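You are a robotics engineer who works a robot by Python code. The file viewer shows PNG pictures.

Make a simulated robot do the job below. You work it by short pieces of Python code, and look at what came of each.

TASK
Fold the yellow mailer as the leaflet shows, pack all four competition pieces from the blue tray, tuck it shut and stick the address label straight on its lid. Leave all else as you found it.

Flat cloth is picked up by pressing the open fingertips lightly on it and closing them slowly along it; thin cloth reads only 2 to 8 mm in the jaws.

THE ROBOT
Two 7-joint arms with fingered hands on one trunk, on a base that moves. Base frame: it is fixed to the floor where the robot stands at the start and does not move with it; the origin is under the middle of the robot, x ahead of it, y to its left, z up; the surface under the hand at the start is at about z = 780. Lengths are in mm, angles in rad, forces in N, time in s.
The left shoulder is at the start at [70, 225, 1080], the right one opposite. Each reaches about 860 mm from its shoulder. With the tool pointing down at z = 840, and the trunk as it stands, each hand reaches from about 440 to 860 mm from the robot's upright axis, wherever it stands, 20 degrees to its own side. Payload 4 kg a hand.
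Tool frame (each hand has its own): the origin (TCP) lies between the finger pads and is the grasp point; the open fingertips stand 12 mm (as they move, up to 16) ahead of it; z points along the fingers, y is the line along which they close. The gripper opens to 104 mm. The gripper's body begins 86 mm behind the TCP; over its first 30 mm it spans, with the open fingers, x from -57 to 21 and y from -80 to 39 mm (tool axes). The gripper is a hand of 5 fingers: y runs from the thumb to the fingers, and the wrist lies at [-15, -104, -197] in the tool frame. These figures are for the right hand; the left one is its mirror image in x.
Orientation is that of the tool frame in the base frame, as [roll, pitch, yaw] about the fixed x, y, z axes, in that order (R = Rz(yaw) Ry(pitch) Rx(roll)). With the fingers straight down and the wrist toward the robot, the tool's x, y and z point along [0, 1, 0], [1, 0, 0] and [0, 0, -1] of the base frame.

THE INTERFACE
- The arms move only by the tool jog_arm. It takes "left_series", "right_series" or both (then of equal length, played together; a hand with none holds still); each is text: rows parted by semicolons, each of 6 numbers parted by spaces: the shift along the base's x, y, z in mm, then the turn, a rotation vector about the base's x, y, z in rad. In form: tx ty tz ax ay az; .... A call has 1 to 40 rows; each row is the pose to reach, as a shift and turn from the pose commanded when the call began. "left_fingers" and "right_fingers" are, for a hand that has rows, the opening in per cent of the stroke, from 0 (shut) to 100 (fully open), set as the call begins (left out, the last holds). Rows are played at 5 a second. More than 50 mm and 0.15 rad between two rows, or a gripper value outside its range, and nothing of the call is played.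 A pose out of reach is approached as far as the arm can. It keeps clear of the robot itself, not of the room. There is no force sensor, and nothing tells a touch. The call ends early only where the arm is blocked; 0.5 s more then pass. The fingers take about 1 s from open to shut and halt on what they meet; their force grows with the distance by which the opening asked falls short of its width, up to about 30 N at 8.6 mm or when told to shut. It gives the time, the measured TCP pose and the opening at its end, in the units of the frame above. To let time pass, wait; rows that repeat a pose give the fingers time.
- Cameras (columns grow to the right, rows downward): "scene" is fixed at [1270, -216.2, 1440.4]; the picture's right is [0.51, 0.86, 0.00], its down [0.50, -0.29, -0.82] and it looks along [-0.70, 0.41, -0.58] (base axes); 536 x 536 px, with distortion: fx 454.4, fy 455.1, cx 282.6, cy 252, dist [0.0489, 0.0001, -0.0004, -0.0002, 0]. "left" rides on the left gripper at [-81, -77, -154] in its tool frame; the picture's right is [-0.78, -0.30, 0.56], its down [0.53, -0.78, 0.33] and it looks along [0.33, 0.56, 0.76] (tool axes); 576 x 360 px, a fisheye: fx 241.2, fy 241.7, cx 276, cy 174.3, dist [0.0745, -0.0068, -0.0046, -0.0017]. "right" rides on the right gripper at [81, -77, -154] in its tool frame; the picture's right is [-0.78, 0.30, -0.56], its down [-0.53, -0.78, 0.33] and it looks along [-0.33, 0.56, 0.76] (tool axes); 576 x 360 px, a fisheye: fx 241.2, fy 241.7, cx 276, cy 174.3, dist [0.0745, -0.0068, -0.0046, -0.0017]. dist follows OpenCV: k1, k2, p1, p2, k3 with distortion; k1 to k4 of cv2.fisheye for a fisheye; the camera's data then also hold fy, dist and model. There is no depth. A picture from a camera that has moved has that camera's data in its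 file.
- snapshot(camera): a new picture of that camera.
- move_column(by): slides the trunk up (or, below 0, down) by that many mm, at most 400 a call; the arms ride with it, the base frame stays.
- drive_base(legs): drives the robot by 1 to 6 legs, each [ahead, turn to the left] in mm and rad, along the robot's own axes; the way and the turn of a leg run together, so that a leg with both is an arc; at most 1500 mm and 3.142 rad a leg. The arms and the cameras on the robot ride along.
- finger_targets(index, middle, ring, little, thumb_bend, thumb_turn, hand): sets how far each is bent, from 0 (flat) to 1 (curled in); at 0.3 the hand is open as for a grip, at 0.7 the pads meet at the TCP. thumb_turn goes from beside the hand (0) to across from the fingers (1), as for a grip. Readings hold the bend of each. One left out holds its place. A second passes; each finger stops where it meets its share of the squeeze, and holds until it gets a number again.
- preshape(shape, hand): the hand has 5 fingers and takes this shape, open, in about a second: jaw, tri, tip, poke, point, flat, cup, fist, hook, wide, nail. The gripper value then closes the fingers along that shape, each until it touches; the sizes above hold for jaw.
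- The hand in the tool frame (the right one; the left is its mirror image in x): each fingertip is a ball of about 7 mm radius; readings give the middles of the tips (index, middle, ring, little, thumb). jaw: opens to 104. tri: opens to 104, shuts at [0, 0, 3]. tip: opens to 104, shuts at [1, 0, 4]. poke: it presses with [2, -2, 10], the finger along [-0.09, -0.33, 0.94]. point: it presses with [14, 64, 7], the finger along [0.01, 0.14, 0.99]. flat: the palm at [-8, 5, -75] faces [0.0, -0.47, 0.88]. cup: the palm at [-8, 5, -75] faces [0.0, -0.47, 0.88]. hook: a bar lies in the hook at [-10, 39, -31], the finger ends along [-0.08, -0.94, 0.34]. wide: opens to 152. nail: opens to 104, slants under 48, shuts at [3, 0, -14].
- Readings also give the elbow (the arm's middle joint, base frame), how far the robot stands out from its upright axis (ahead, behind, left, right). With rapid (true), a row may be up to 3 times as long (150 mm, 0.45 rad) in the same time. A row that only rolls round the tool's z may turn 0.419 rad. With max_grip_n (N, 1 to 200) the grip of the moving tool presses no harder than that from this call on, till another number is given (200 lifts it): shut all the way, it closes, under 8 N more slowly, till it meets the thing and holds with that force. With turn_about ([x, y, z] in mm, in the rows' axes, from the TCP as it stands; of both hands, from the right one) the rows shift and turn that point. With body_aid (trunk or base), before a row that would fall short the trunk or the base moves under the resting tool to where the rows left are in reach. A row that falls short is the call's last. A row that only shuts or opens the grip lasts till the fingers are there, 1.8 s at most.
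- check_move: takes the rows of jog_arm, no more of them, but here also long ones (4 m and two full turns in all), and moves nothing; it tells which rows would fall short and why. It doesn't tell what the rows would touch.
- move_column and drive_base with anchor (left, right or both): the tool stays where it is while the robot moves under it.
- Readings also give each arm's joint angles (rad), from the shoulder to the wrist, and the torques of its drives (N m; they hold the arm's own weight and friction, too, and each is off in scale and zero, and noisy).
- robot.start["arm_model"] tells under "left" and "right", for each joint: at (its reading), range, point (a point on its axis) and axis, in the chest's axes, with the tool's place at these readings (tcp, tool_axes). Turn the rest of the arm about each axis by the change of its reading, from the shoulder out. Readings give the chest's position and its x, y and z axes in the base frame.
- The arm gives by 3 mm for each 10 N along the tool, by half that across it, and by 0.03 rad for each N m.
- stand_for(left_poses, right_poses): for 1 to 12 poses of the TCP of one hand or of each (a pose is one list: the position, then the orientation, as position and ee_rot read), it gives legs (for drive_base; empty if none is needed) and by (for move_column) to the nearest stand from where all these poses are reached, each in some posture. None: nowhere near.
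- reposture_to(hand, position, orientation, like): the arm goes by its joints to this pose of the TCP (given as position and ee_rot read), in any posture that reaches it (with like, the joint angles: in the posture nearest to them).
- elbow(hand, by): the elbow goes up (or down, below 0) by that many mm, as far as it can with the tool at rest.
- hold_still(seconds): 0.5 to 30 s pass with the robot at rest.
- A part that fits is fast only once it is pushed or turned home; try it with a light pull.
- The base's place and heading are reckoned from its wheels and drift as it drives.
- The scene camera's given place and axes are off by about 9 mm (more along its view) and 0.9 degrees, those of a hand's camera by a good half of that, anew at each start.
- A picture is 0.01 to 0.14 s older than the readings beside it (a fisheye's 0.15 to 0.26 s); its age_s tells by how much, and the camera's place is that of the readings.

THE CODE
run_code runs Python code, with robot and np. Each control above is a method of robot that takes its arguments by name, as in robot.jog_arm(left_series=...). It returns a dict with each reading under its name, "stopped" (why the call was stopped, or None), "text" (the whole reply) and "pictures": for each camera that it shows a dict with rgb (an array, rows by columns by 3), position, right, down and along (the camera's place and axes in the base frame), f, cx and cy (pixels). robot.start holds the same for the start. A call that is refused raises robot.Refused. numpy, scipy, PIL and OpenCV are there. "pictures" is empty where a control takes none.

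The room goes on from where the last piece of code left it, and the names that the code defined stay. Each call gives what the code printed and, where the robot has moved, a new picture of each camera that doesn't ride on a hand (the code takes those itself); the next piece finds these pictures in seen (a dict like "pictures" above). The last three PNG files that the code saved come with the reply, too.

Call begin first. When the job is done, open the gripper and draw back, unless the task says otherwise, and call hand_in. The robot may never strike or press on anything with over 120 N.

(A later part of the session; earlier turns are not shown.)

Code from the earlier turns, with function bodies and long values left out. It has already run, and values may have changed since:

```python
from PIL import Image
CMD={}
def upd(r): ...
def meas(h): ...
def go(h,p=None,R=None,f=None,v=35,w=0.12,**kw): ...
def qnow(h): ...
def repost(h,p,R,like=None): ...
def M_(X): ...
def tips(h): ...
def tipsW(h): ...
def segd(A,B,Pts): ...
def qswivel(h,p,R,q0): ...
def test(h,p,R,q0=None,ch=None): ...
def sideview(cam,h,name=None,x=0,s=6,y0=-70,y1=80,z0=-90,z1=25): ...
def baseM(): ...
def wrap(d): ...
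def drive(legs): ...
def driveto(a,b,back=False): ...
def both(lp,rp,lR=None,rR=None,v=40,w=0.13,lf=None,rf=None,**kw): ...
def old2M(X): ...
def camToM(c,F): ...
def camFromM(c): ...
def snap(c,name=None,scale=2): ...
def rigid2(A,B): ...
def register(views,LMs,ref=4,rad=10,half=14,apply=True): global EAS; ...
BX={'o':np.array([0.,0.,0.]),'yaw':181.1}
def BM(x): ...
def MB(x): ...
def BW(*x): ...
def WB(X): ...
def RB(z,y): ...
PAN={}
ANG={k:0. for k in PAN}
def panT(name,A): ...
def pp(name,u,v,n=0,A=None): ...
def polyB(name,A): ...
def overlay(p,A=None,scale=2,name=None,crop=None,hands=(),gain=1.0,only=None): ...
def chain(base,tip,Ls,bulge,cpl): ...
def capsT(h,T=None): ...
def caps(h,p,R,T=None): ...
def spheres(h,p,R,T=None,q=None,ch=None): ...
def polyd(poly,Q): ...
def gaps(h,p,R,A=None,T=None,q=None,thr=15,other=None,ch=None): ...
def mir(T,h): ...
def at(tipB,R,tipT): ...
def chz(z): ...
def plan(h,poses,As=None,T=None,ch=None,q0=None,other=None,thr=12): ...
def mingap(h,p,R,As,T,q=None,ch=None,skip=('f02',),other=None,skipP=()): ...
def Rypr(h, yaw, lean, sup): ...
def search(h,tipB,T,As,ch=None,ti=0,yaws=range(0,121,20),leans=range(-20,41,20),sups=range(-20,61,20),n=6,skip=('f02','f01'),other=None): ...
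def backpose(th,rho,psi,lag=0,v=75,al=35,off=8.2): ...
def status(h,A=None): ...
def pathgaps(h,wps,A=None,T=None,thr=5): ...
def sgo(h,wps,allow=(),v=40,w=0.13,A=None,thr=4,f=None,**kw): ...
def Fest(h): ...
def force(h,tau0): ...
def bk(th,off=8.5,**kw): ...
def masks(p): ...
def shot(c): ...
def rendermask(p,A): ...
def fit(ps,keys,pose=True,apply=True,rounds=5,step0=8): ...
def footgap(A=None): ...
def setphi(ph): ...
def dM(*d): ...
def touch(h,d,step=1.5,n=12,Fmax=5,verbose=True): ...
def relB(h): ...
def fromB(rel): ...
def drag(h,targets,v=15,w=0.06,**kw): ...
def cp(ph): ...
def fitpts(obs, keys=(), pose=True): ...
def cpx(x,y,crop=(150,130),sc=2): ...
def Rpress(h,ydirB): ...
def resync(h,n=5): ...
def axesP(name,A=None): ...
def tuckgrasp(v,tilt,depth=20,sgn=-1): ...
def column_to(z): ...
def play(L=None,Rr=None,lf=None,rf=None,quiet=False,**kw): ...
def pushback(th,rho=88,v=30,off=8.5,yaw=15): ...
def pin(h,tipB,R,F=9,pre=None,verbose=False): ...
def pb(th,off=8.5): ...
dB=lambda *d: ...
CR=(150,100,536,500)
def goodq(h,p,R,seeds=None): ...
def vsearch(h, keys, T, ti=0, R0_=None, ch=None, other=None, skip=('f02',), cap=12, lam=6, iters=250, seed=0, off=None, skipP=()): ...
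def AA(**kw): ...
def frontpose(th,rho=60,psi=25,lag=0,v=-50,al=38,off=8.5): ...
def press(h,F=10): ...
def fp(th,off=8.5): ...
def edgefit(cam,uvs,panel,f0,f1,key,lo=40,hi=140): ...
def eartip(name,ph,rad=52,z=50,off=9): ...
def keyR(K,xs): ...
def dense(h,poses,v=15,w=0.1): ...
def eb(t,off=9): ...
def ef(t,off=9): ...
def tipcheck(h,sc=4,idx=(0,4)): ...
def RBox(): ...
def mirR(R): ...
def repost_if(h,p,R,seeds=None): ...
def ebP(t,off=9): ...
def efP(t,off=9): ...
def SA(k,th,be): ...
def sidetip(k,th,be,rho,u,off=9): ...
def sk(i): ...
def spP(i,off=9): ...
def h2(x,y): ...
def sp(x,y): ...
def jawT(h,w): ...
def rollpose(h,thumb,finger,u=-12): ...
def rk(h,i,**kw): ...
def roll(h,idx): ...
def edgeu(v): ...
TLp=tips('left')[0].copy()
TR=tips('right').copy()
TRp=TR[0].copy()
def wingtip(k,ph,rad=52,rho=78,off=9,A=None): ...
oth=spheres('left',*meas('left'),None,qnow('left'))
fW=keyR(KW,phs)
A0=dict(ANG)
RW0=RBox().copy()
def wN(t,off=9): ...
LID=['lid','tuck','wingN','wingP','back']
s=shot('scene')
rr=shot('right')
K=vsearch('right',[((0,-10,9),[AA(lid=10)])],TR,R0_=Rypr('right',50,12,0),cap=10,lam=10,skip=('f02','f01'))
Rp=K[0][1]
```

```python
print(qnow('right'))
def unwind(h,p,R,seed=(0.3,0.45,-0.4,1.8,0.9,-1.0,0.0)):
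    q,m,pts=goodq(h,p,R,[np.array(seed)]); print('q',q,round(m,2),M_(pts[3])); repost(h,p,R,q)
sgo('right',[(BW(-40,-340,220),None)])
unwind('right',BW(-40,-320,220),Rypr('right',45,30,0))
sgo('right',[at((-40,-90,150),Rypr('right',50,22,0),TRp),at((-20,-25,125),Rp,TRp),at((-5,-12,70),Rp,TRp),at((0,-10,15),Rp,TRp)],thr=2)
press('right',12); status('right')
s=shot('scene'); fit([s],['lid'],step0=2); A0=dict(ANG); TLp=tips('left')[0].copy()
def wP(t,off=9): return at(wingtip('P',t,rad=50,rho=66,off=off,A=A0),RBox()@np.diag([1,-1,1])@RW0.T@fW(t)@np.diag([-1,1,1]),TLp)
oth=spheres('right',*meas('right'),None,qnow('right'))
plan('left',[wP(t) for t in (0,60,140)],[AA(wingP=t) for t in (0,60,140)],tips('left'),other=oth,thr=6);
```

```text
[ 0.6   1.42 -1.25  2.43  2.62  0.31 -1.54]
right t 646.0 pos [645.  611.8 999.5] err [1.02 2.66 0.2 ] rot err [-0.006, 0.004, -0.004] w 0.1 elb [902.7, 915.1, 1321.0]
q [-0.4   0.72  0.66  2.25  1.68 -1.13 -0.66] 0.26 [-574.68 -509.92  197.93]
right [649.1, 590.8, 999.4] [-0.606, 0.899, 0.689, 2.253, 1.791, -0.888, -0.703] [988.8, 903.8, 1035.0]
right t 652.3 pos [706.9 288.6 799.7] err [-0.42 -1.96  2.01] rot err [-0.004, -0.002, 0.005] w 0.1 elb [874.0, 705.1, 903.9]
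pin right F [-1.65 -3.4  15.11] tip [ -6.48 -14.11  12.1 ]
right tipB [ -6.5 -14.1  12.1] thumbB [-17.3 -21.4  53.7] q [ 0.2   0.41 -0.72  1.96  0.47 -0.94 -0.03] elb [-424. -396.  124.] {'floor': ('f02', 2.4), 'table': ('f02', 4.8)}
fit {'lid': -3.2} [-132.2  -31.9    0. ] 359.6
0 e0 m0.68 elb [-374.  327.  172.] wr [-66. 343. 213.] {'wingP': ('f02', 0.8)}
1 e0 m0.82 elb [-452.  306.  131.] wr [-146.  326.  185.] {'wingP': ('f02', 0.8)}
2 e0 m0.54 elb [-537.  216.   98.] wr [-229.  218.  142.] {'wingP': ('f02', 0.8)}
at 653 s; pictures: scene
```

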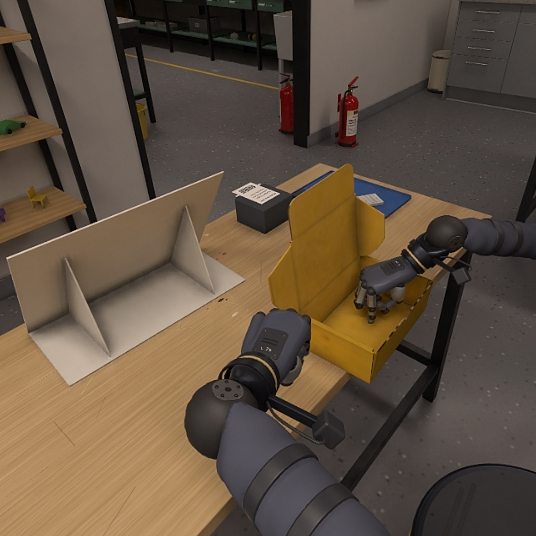

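```python
import inspect
print(ANG, BX)
s=snap('scene','s.png')
```

```text
{'floor': 0.0, 'front': 87, 'back': 86.75, 'lid': -3.1875, 'tuck': 0.0, 'fearP': 90, 'bearP': 90, 'sideP': 90, 'spineP': 90.0, 'innerP': 90.0, 'wingP': 0.0, 'fearN': 90, 'bearN': 90, 'sideN': 90, 'spineN': 90.0, 'innerN': 90.0, 'wingN': 95} {'o': array([-132.17,  -31.95,    0.  ]), 'yaw': 359.6213872553236}
at 653 s; pictures: s.png
```

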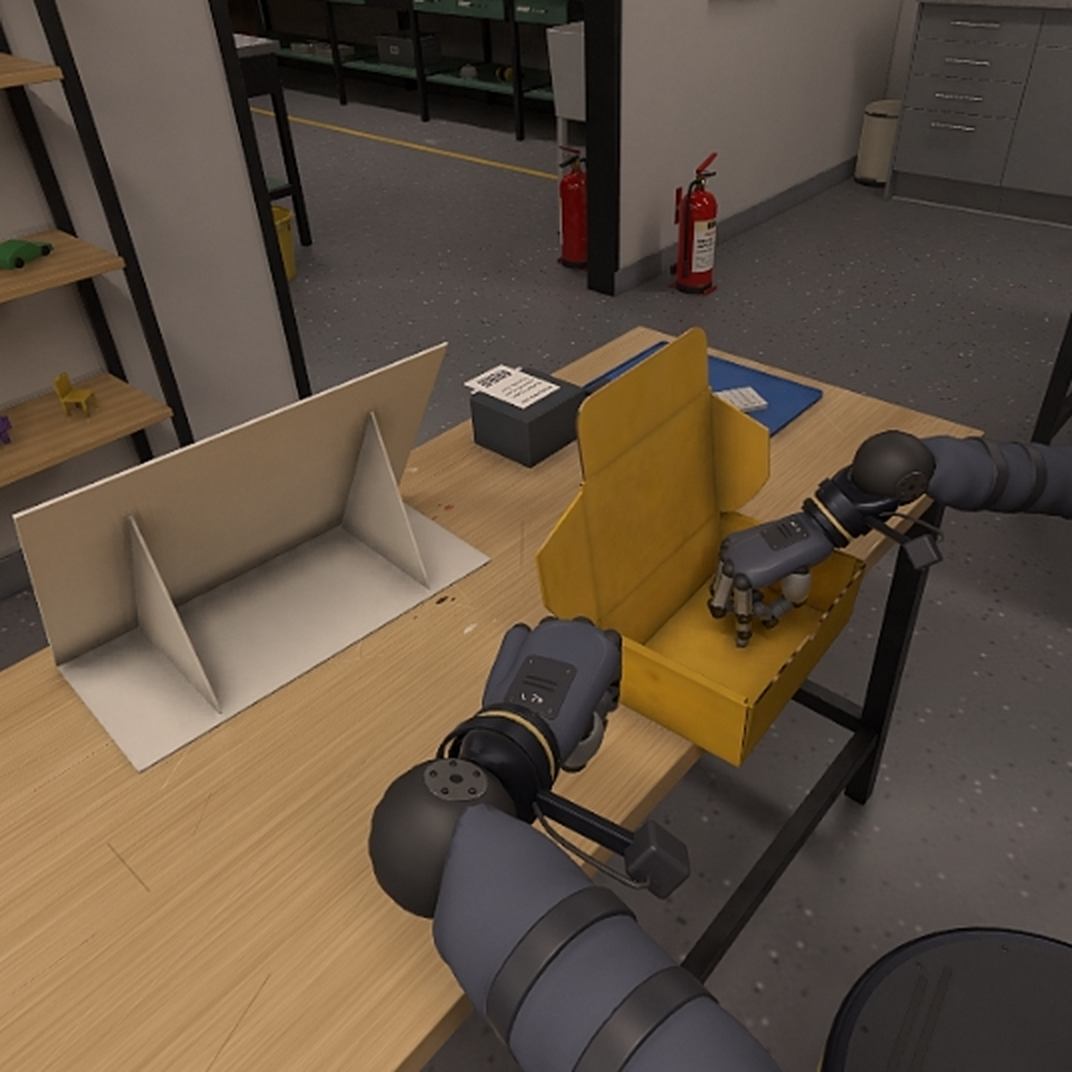

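```python
p0,R_=wP(0,20)
sgo('left',[(p0+dB(-60,90,30),Rypr('left',85,35,0)),(p0+dB(0,70,5),R_),(p0,R_)],thr=3)
s=shot('scene'); overlay(s,name='o.png',crop=CR,hands=('left',),scale=3)
print(CR)
```

```text
left t 656.8 pos [652.8  79.8 923. ] err [-2.3   1.36  0.24] rot err [0.001, -0.001, 0.0] w 0.0 elb [1056.2, -61.7, 1011.6]
(150, 100, 536, 500)
at 657 s; pictures: scene, o.png
```

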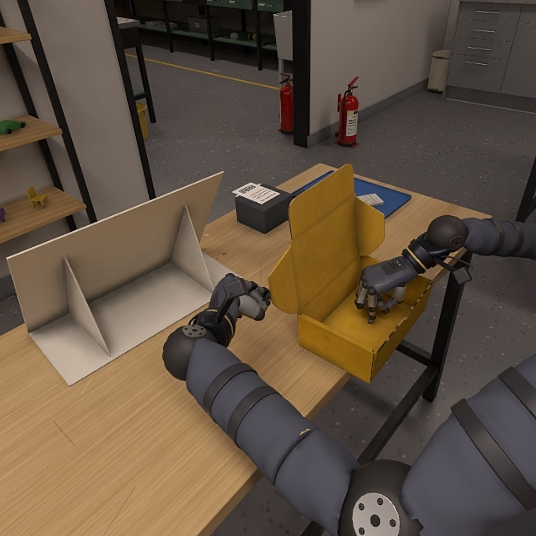

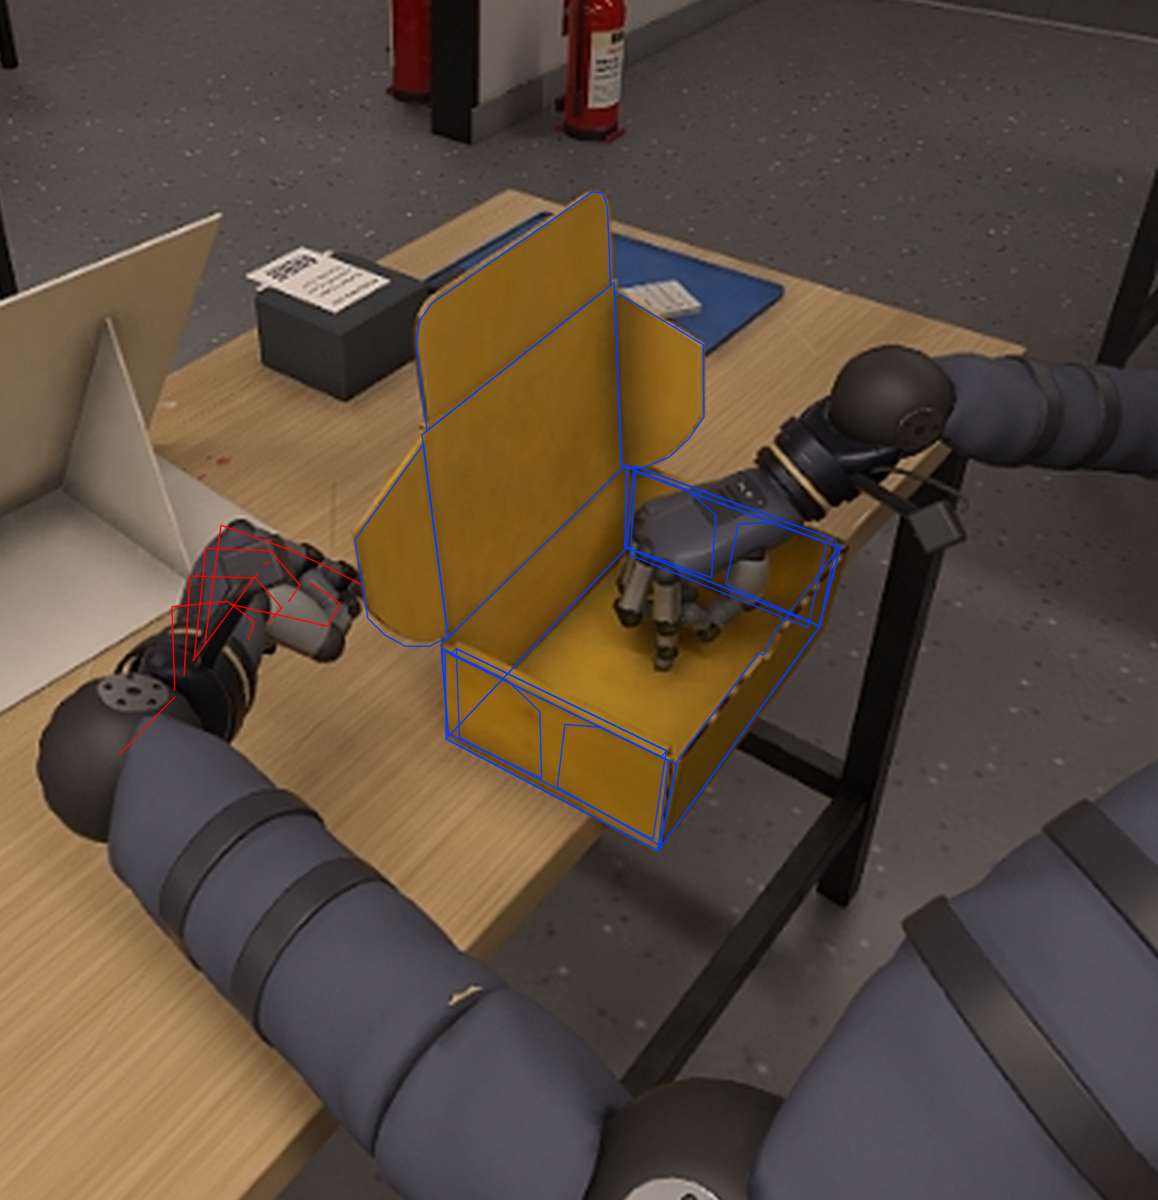

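```python
play(L=dense('left',[wP(t) for t in range(0,71,5)],v=12))
s=shot('scene'); overlay(s,AA(wingP=70),name='o.png',crop=CR,hands=('left',),scale=3)
```

```text
left t 660.3 pos [708.9 119.7 930.7] err [ 0.69 -1.3   1.05] rot err [-0.003, -0.003, 0.001] w 0.0 elb [1152.3, -37.7, 968.4]
at 660 s; pictures: scene, o.png
```

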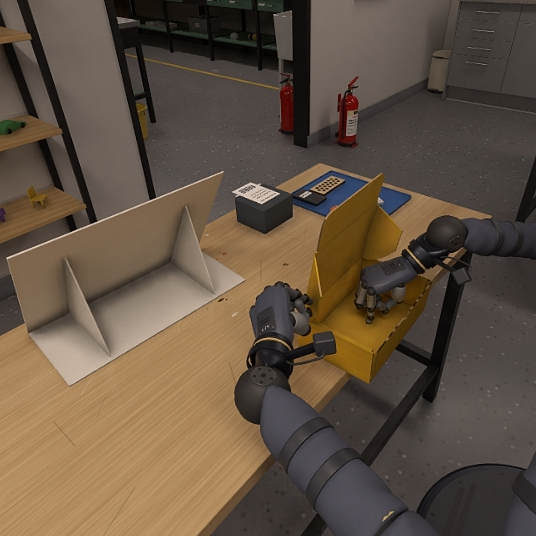

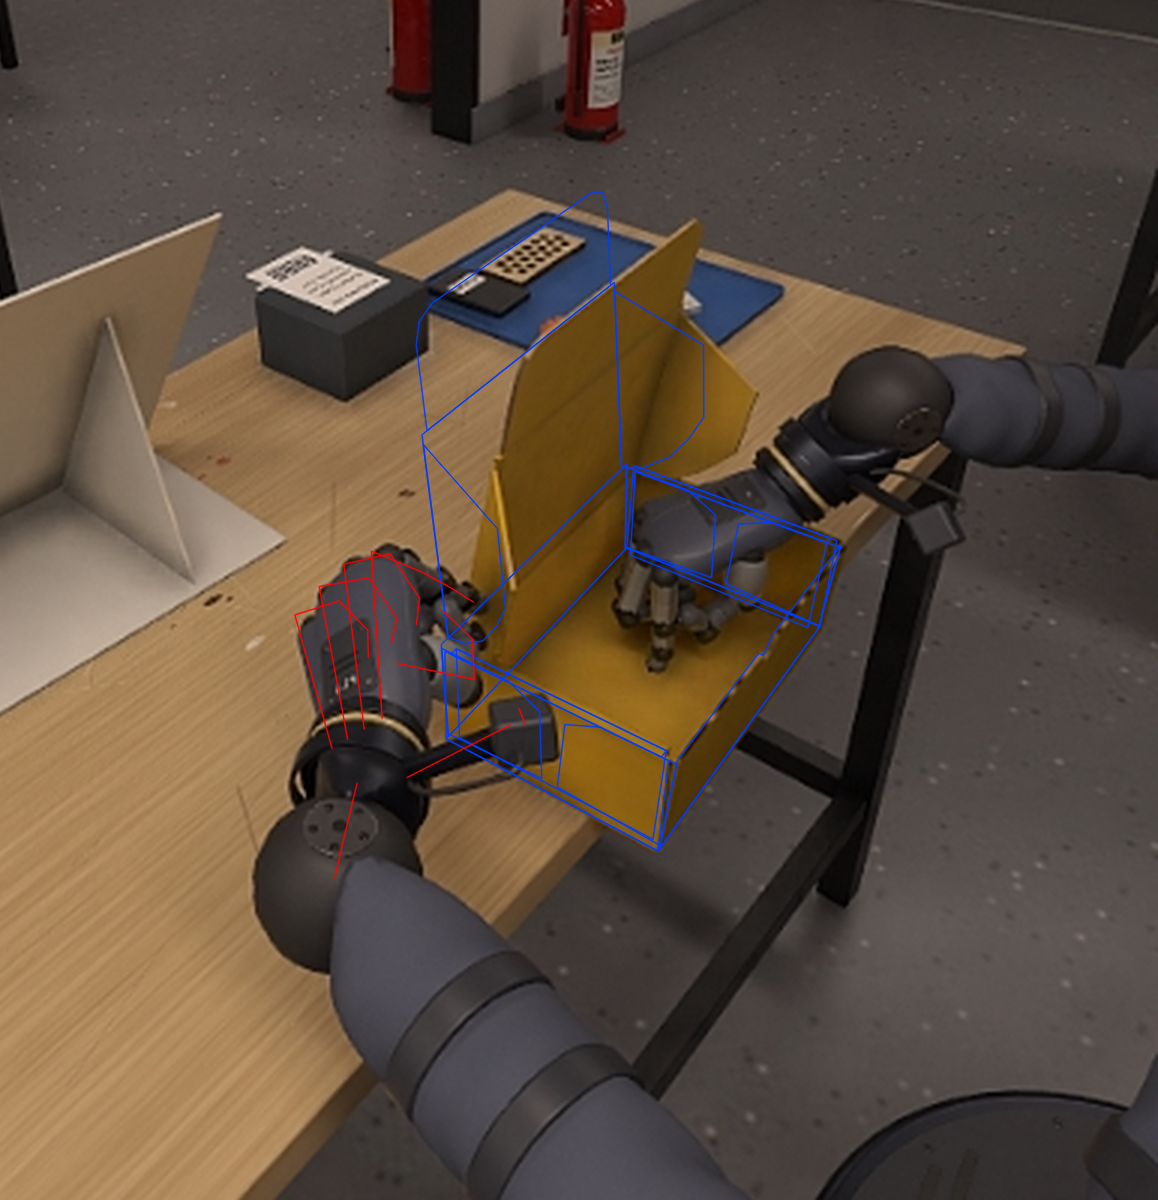

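```python
im=Image.fromarray(s['rgb']).crop((260,150,450,400)).resize((1140,1500),Image.LANCZOS); im.save('z.png')
print(tipsW('left'))
```

```text
[[711.01 122.59 930.28]
 [720.75  75.01 946.09]
 [717.61  60.15 938.29]
 [713.93  47.25 932.85]
 [726.89  88.91 953.23]]
at 660 s; pictures: z.png
```

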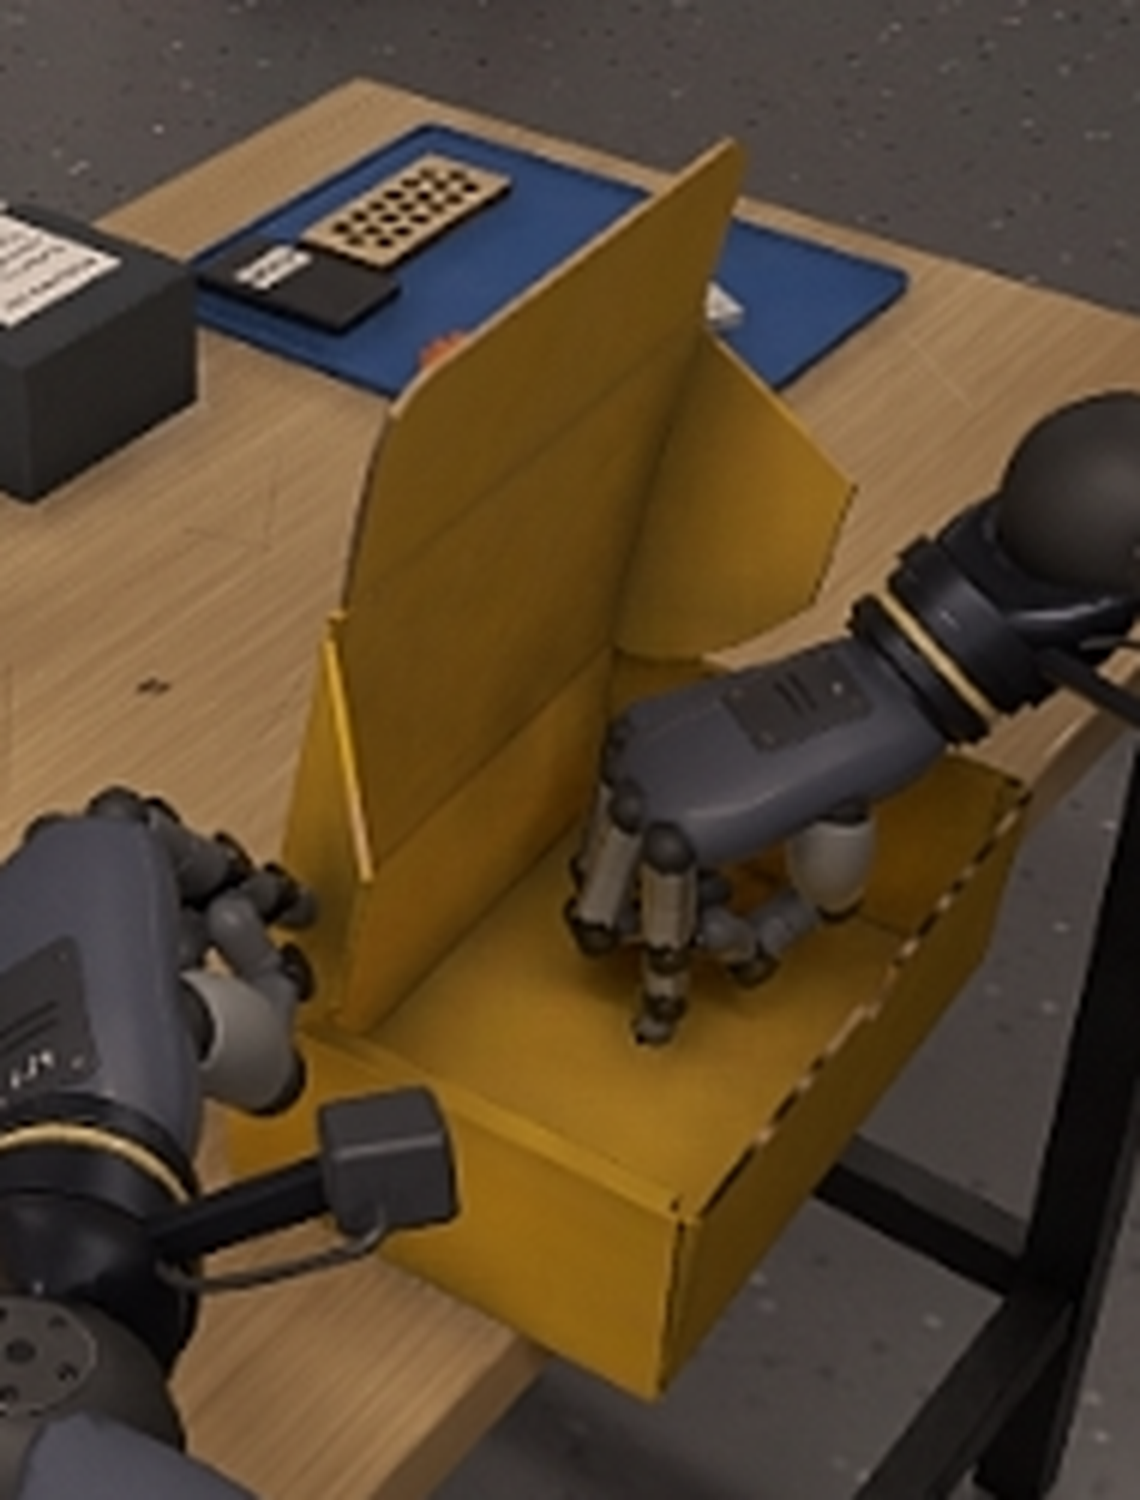

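```python
print(PAN['wingP'] if 'wingP' in PAN else None)
def zp(x,y,crop=(260,150),sc=6): return (crop[0]+x/sc-0.5,crop[1]+y/sc-0.5)
print(polyB('wingP',AA(wingP=0)))
A=fit([s],['lid','wingP'],pose=False,apply=False,step0=12)
overlay(s,A,name='o.png',crop=CR,hands=('left',),scale=3)
```

```text
('lid', (0, 111), (0, 1), [(158, 111), (164, 130), (180, 152), (200, 168), (221, 180), (276, 180), (300, 111)])
[[ 82.12 111.    81.87]
 [ 82.79 130.    87.83]
 [ 84.59 152.   103.73]
 [ 86.83 168.   123.6 ]
 [ 89.18 180.   144.47]
 [ 95.35 180.   199.12]
 [ 98.04 111.   222.97]]
fit {'lid': 15.6, 'wingP': 30.0} [-132.2  -31.9    0. ] 359.6
at 660 s; pictures: o.png
```

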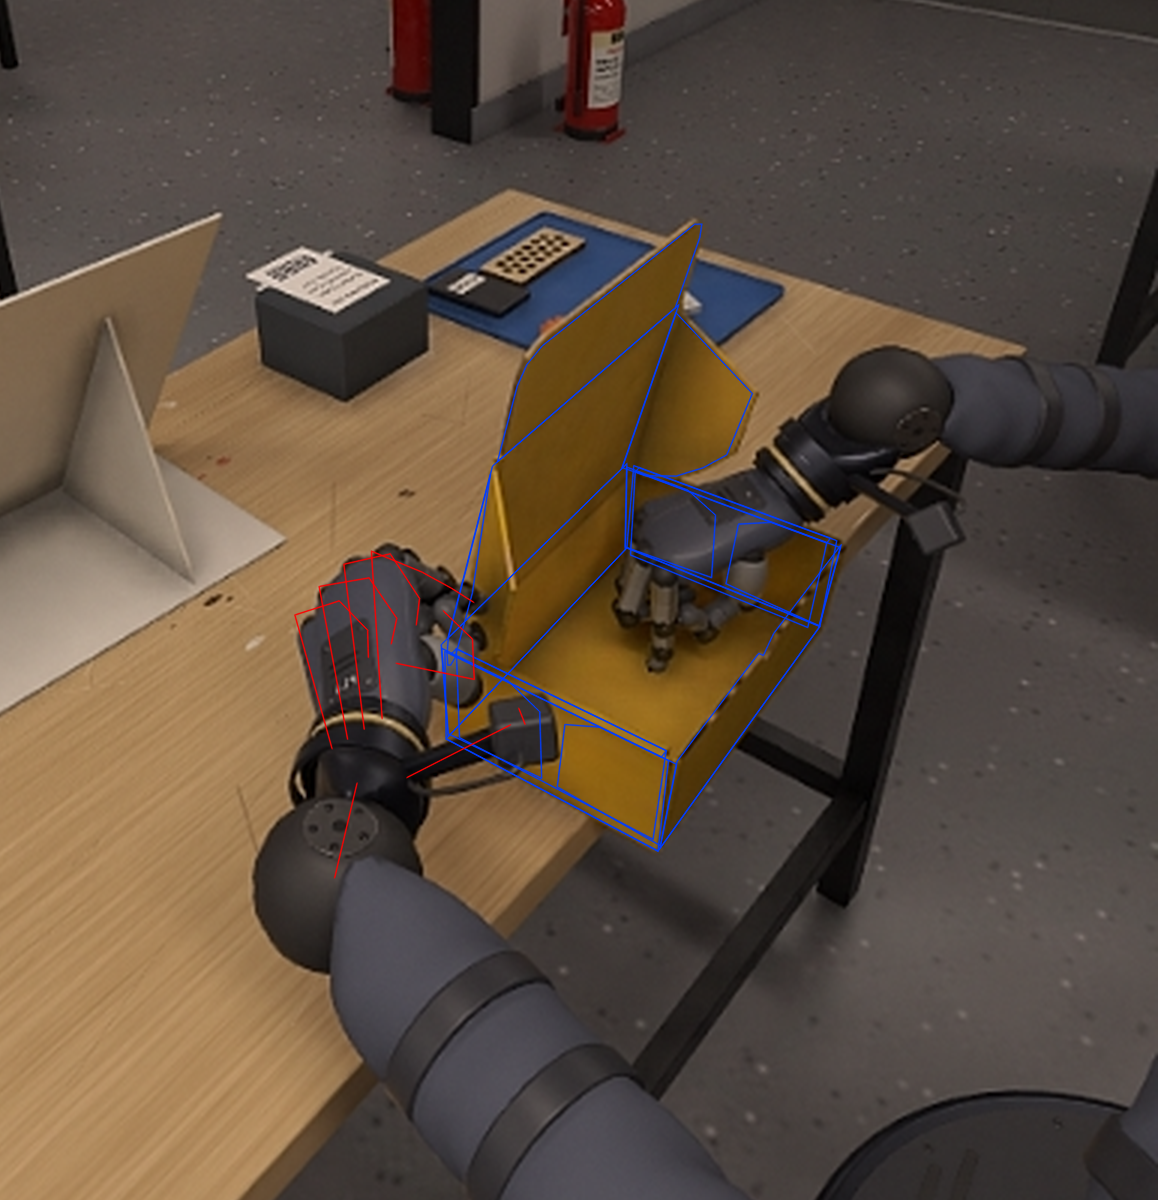

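```python
play(L=dense('left',[wP(t) for t in range(70,106,5)],v=10))
s=shot('scene'); A=fit([s],['lid','wingP'],pose=False,apply=False,step0=12)
overlay(s,A,name='o.png',crop=CR,hands=('left',),scale=3)
```

```text
left t 662.4 pos [707.2 151.4 931.3] err [ 1.21 -0.24  1.12] rot err [0.008, -0.001, -0.004] w 0.0 elb [1177.4, 2.5, 939.0]
fit {'lid': 8.8, 'wingP': 36.0} [-132.2  -31.9    0. ] 359.6
at 662 s; pictures: scene, o.png
```

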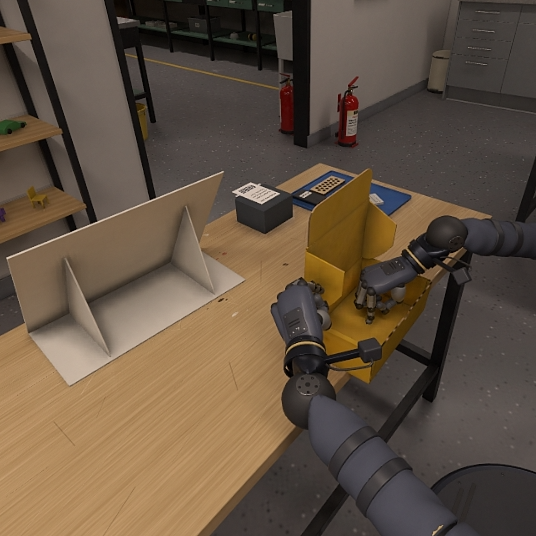

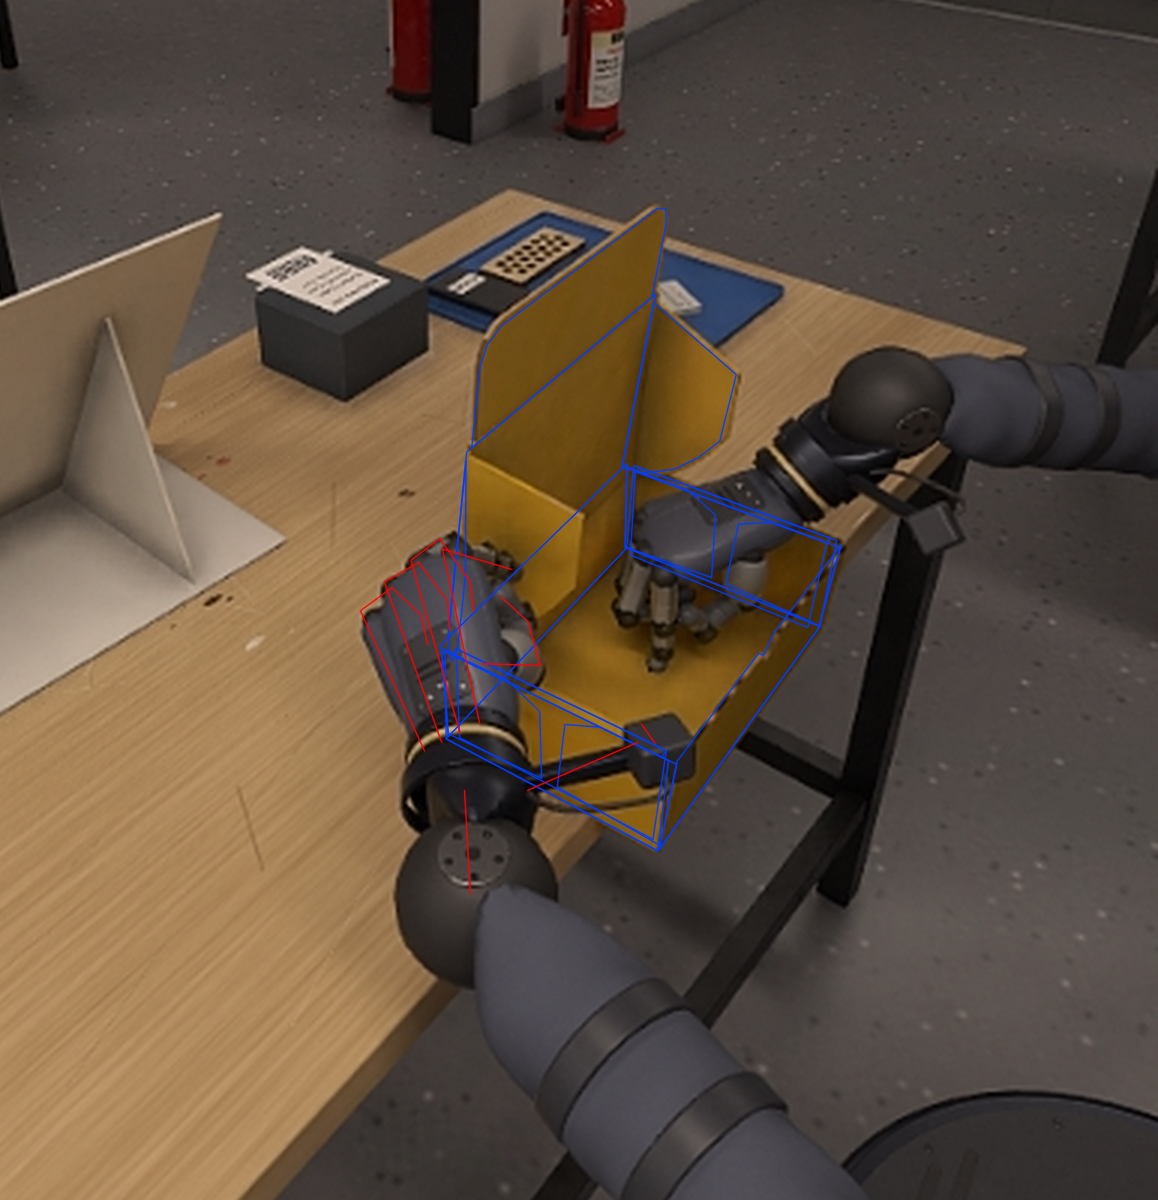

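```python
play(L=dense('left',[wP(t) for t in list(range(105,136,5))+[138]],v=10))
robot.hold_still(seconds=1.0)
s1=shot('scene'); A=fit([s1],['lid'],pose=False,apply=False,step0=6); A['wingP']=138
overlay(s1,A,name='o1.png',crop=(240,150,460,420),scale=4)
play(L=dense('left',[wP(t) for t in range(135,59,-5)],v=20))
s=shot('scene'); A=fit([s],['lid'],pose=False,apply=False,step0=6); A['wingP']=90
overlay(s,A,name='o.png',crop=(240,150,460,420),scale=4)
```

```text
left t 664.6 pos [689.6 174.6 929. ] err [0.97 0.11 0.04] rot err [0.004, -0.001, -0.005] w 0.0 elb [1195.2, 52.9, 909.8]
fit {'lid': -0.6} [-132.2  -31.9    0. ] 359.6
left t 669.8 pos [706.5 113.2 928.2] err [ 0.96  0.65 -0.94] rot err [0.006, 0.001, 0.001] w 0.0 elb [1143.1, -43.1, 979.1]
fit {'lid': -0.2} [-132.2  -31.9    0. ] 359.6
at 670 s; pictures: scene, o1.png, o.png
```

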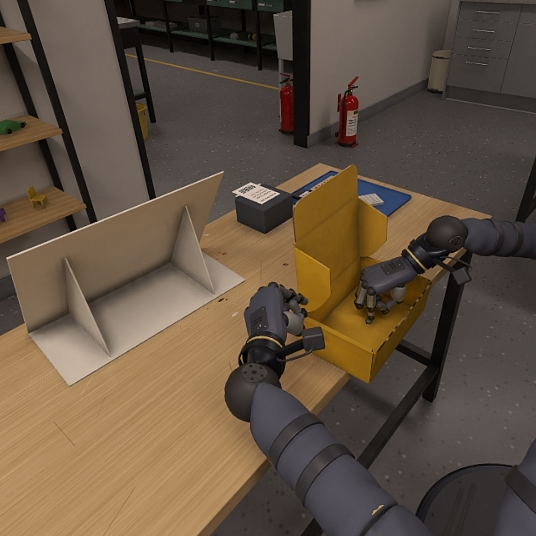

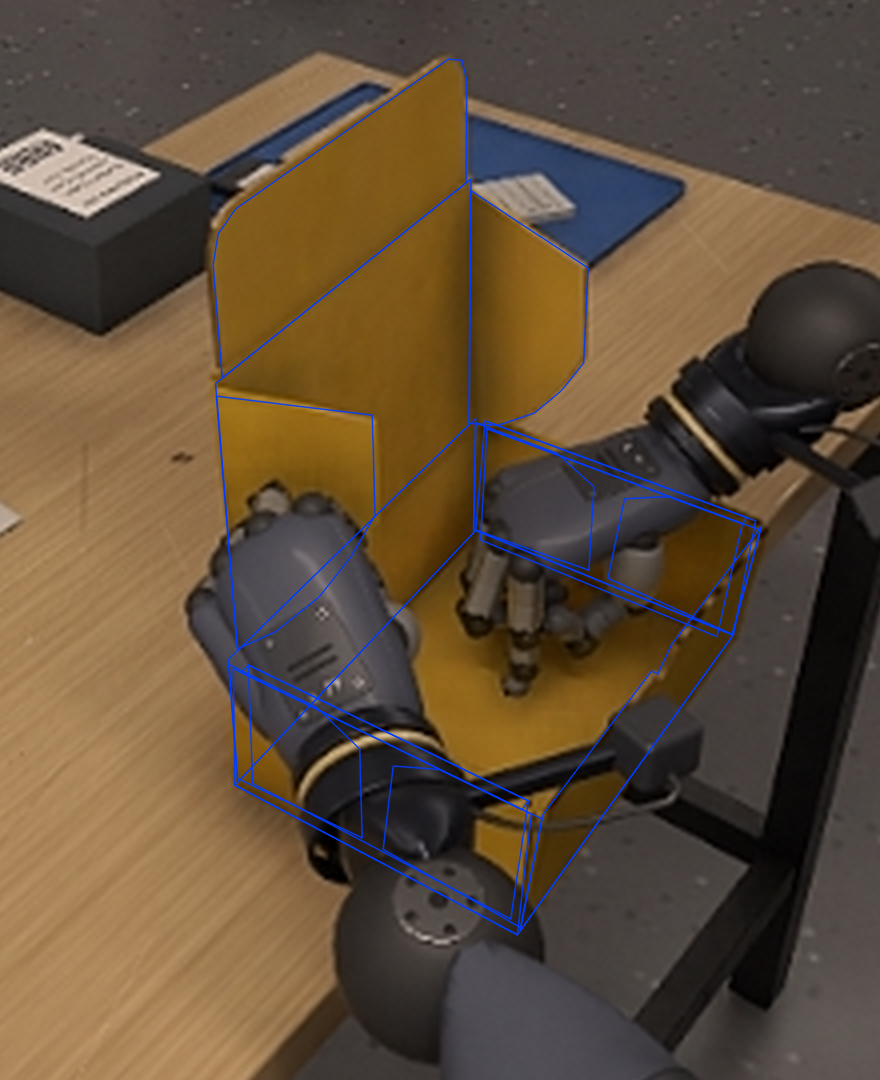

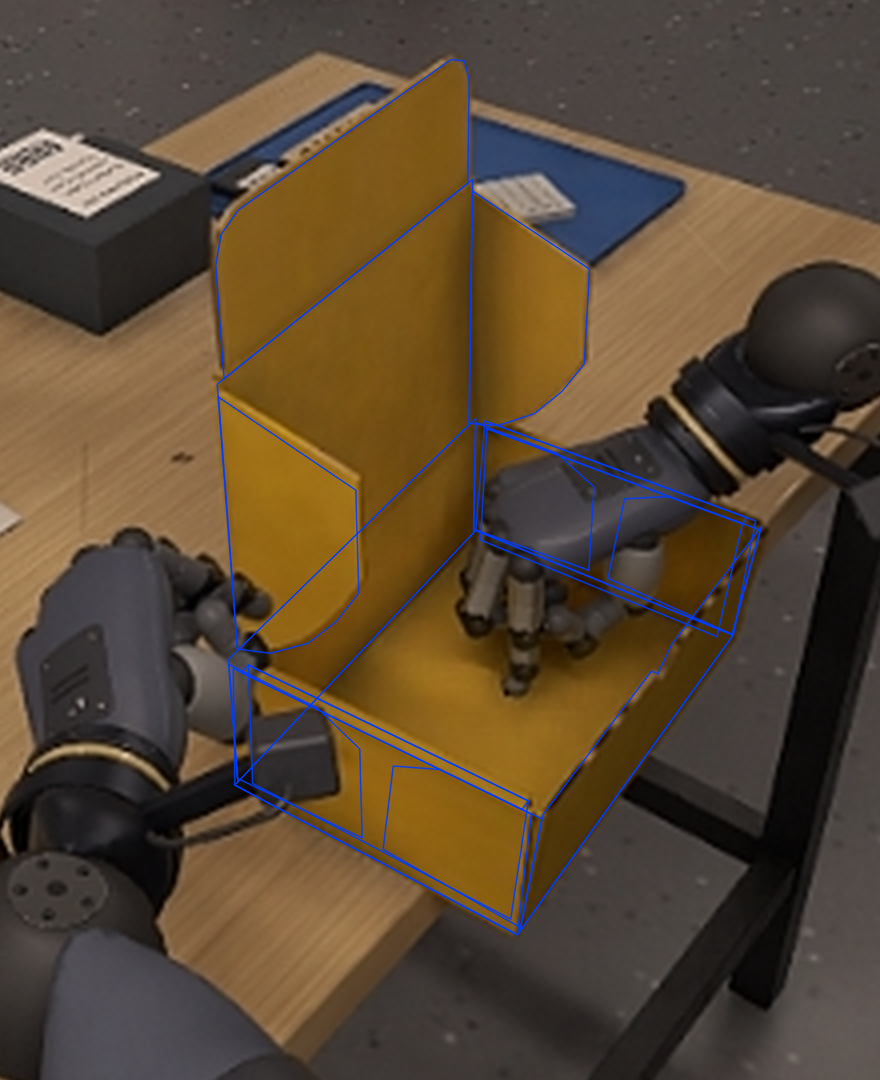

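```python
ANG['lid']=-0.3; ANG['wingP']=92
zp4=lambda x,y:(240+x/4-0.5,150+y/4-0.5)
fitpts([(s,zp4(361,478),'wingP',(276,180)),(s,zp4(592,266),'wingN',(276,-180))],['wingP','wingN'],pose=False)
p0,R_=wP(60,20)
sgo('left',[(p0+dB(-20,80,20),Rypr('left',80,35,0))],thr=2)
print(WB(meas('left')[0]),WB(meas('right')[0]))
print(PAN['tuck'],PAN['lid'],PAN['front'])
```

```text
fitpts {'wingP': 96.2, 'wingN': 92.5} [-132.2  -31.9    0. ] 359.6 [0.8 0.6 0.1 0.1]
left t 671.8 pos [745.5  32.8 949.2] err [-0.98  1.19  0.67] rot err [0.003, -0.005, 0.001] w 0.0 elb [1124.1, -80.4, 1020.1]
[ 37.1  236.05 169.9 ] [ -5.32 -19.28  11.6 ]
('lid', (306.5, 0), (1, 0), [(306.5, -106), (362, -106), (374, -101), (379.5, -88), (379.5, 88), (374, 101), (362, 106), (306.5, 106)]) ('back', (157, 0), (1, 0), [(157, -111), (306.5, -111), (306.5, 111), (157, 111)]) ('floor', (-77.5, 0), (-1, 0), [(-77.5, -118.5), (-155.5, -118.5), (-155.5, -11), (-145, 0), (-155.5, 11), (-155.5, 118.5), (-77.5, 118.5)])
at 672 s; pictures: scene
```

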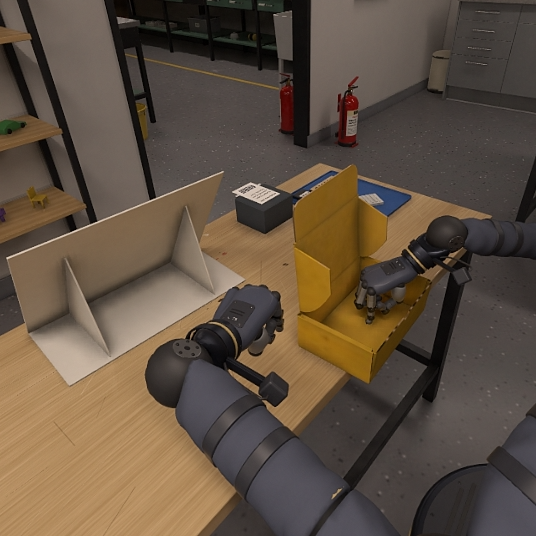

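```python
go('right',CMD['right'][0]+[0,0,28],v=8)
RR=Rypr('right',70,40,0); RL=Rypr('left',70,40,0)
def sq(h,off,u=10,z=26):
    return at((u,(122.5+7.5+off)*(1 if h=='left' else -1),z),RL if h=='left' else RR,TLp if h=='left' else TRp)
sgo('right',[(BW(-15,-15,125),Rypr('right',50,20,0)),(BW(-50,-90,130),Rypr('right',55,30,0)),(BW(-45,-180,125),RR),(sq('right',30)[0]+[0,0,60],RR),sq('right',20)],thr=3)
sgo('left',[(sq('left',50)[0]+[0,0,60],RL),sq('left',20)],thr=3)
status('left');status('right')
s=shot('scene'); A=fit([s],['lid'],pose=True,step0=4)
overlay(s,name='o.png',crop=CR,hands=('left','right'),scale=3)
```

```text
right t 673.1 pos [709.8 290.6 810.9] err [ 2.48  0.04 -0.39] rot err [-0.003, -0.003, 0.004] w 0.1 elb [871.7, 704.7, 905.7]
right t 676.5 pos [652.7 416.  803.7] err [-0.66 -1.74 -0.8 ] rot err [-0.002, 0.002, 0.002] w 0.1 elb [878.4, 811.8, 958.3]
left t 678.6 pos [744.9 119.7 804.6] err [-0.54  0.76 -1.98] rot err [0.001, -0.002, -0.003] w 0.0 elb [1162.9, -15.8, 948.0]
left tipB [ 10.3 150.8  22.6] thumbB [ -4.8 178.7  54.5] q [ 0.11  0.69 -0.36  1.54  2.09 -0.99 -1.59] elb [-475.  379.  169.] {}
right tipB [   7.8 -153.9   22.6] thumbB [  -5.6 -182.8   53.6] q [ 0.06  0.75 -0.44  1.65  2.14 -0.8  -1.61] elb [-460. -496.  179.] {}
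fit {'lid': -0.3} [-132.2  -32.2    0. ] 360.2
at 679 s; pictures: scene, o.png
```

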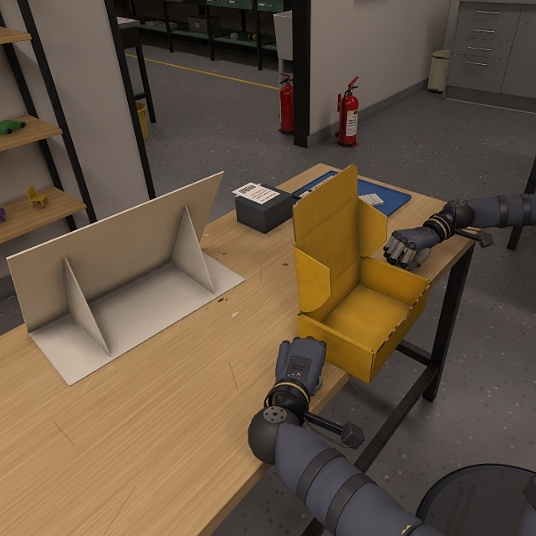

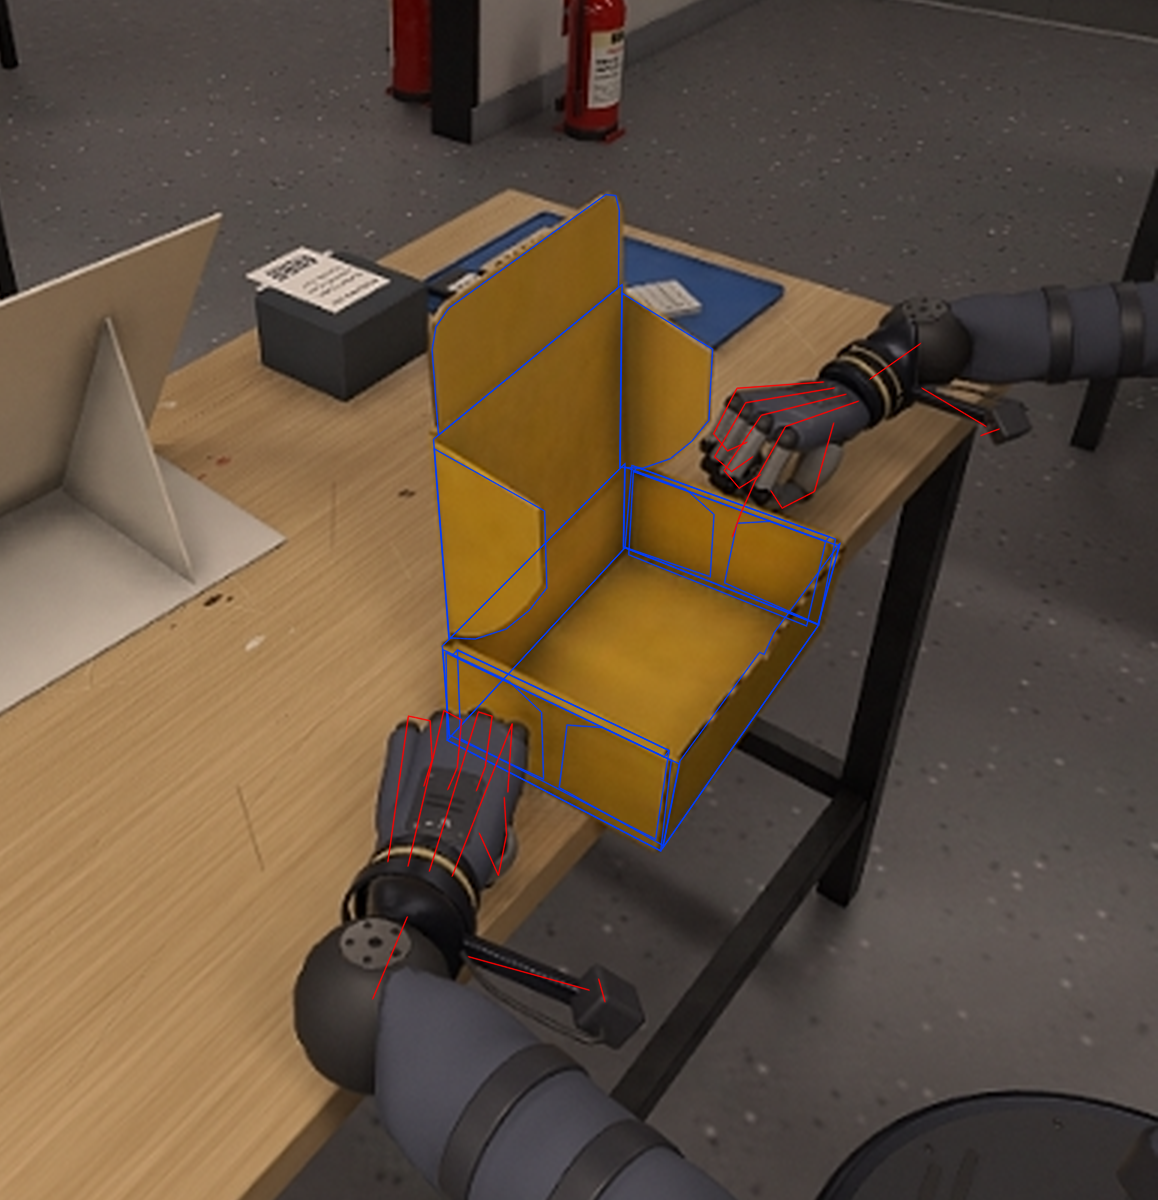

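```python
RR=Rypr('right',72,52,0); RL=Rypr('left',72,52,0)
for h in ('left','right'): print(h,gaps(h,*sq(h,0,z=28),thr=8), gaps(h,*sq(h,20,z=28),thr=8))
both(sq('left',8,z=28)[0],sq('right',8,z=28)[0],RL,RR,v=10)
t0={h:Fest(h)[1] for h in ('left','right')}
for off in (2,0,-1.5):
    both(sq('left',off,z=28)[0],sq('right',off,z=28)[0],v=3,quiet=True)
    print(off,[ (WB(tipsW(h)[0]).round(1),force(h,t0[h]).round(1)) for h in ('left','right')])
s=shot('scene'); overlay(s,name='o.png',crop=CR,hands=('left','right'),scale=3)
```

```text
left {'bearP': ('f02', 4.6), 'sideP': ('f02', 2.1)} {}
right {'sideN': ('f02', 5.7)} {}
left t 679.6 pos [742.6 131.  807.5] err [-0.51  0.2  -0.37] rot err [0.004, -0.004, -0.001] w 0.0 elb [1149.8, 16.4, 926.4]
right t 679.6 pos [656.2 404.3 804.3] err [ 0.93 -1.29 -0.4 ] rot err [-0.005, -0.001, 0.006] w 0.1 elb [894.7, 779.2, 927.4]
2 [(array([ 10.7, 132.9,  26.1]), array([-2.7,  2. ,  1.5])), (array([   6.2, -135.3,   24.5]), array([-1. , -1.6,  1.1]))]
0 [(array([ 10.9, 130. ,  25.9]), array([ 0.6,  1.1, -0.7])), (array([   6.9, -133.2,   24.1]), array([-1.3, -2.4,  1. ]))]
-1.5 [(array([  8. , 130. ,  25.6]), array([-0.5,  2. ,  0.1])), (array([   7.5, -133.4,   22.7]), array([-1.1, -1.9,  1.4]))]
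at 682 s; pictures: scene, o.png
```

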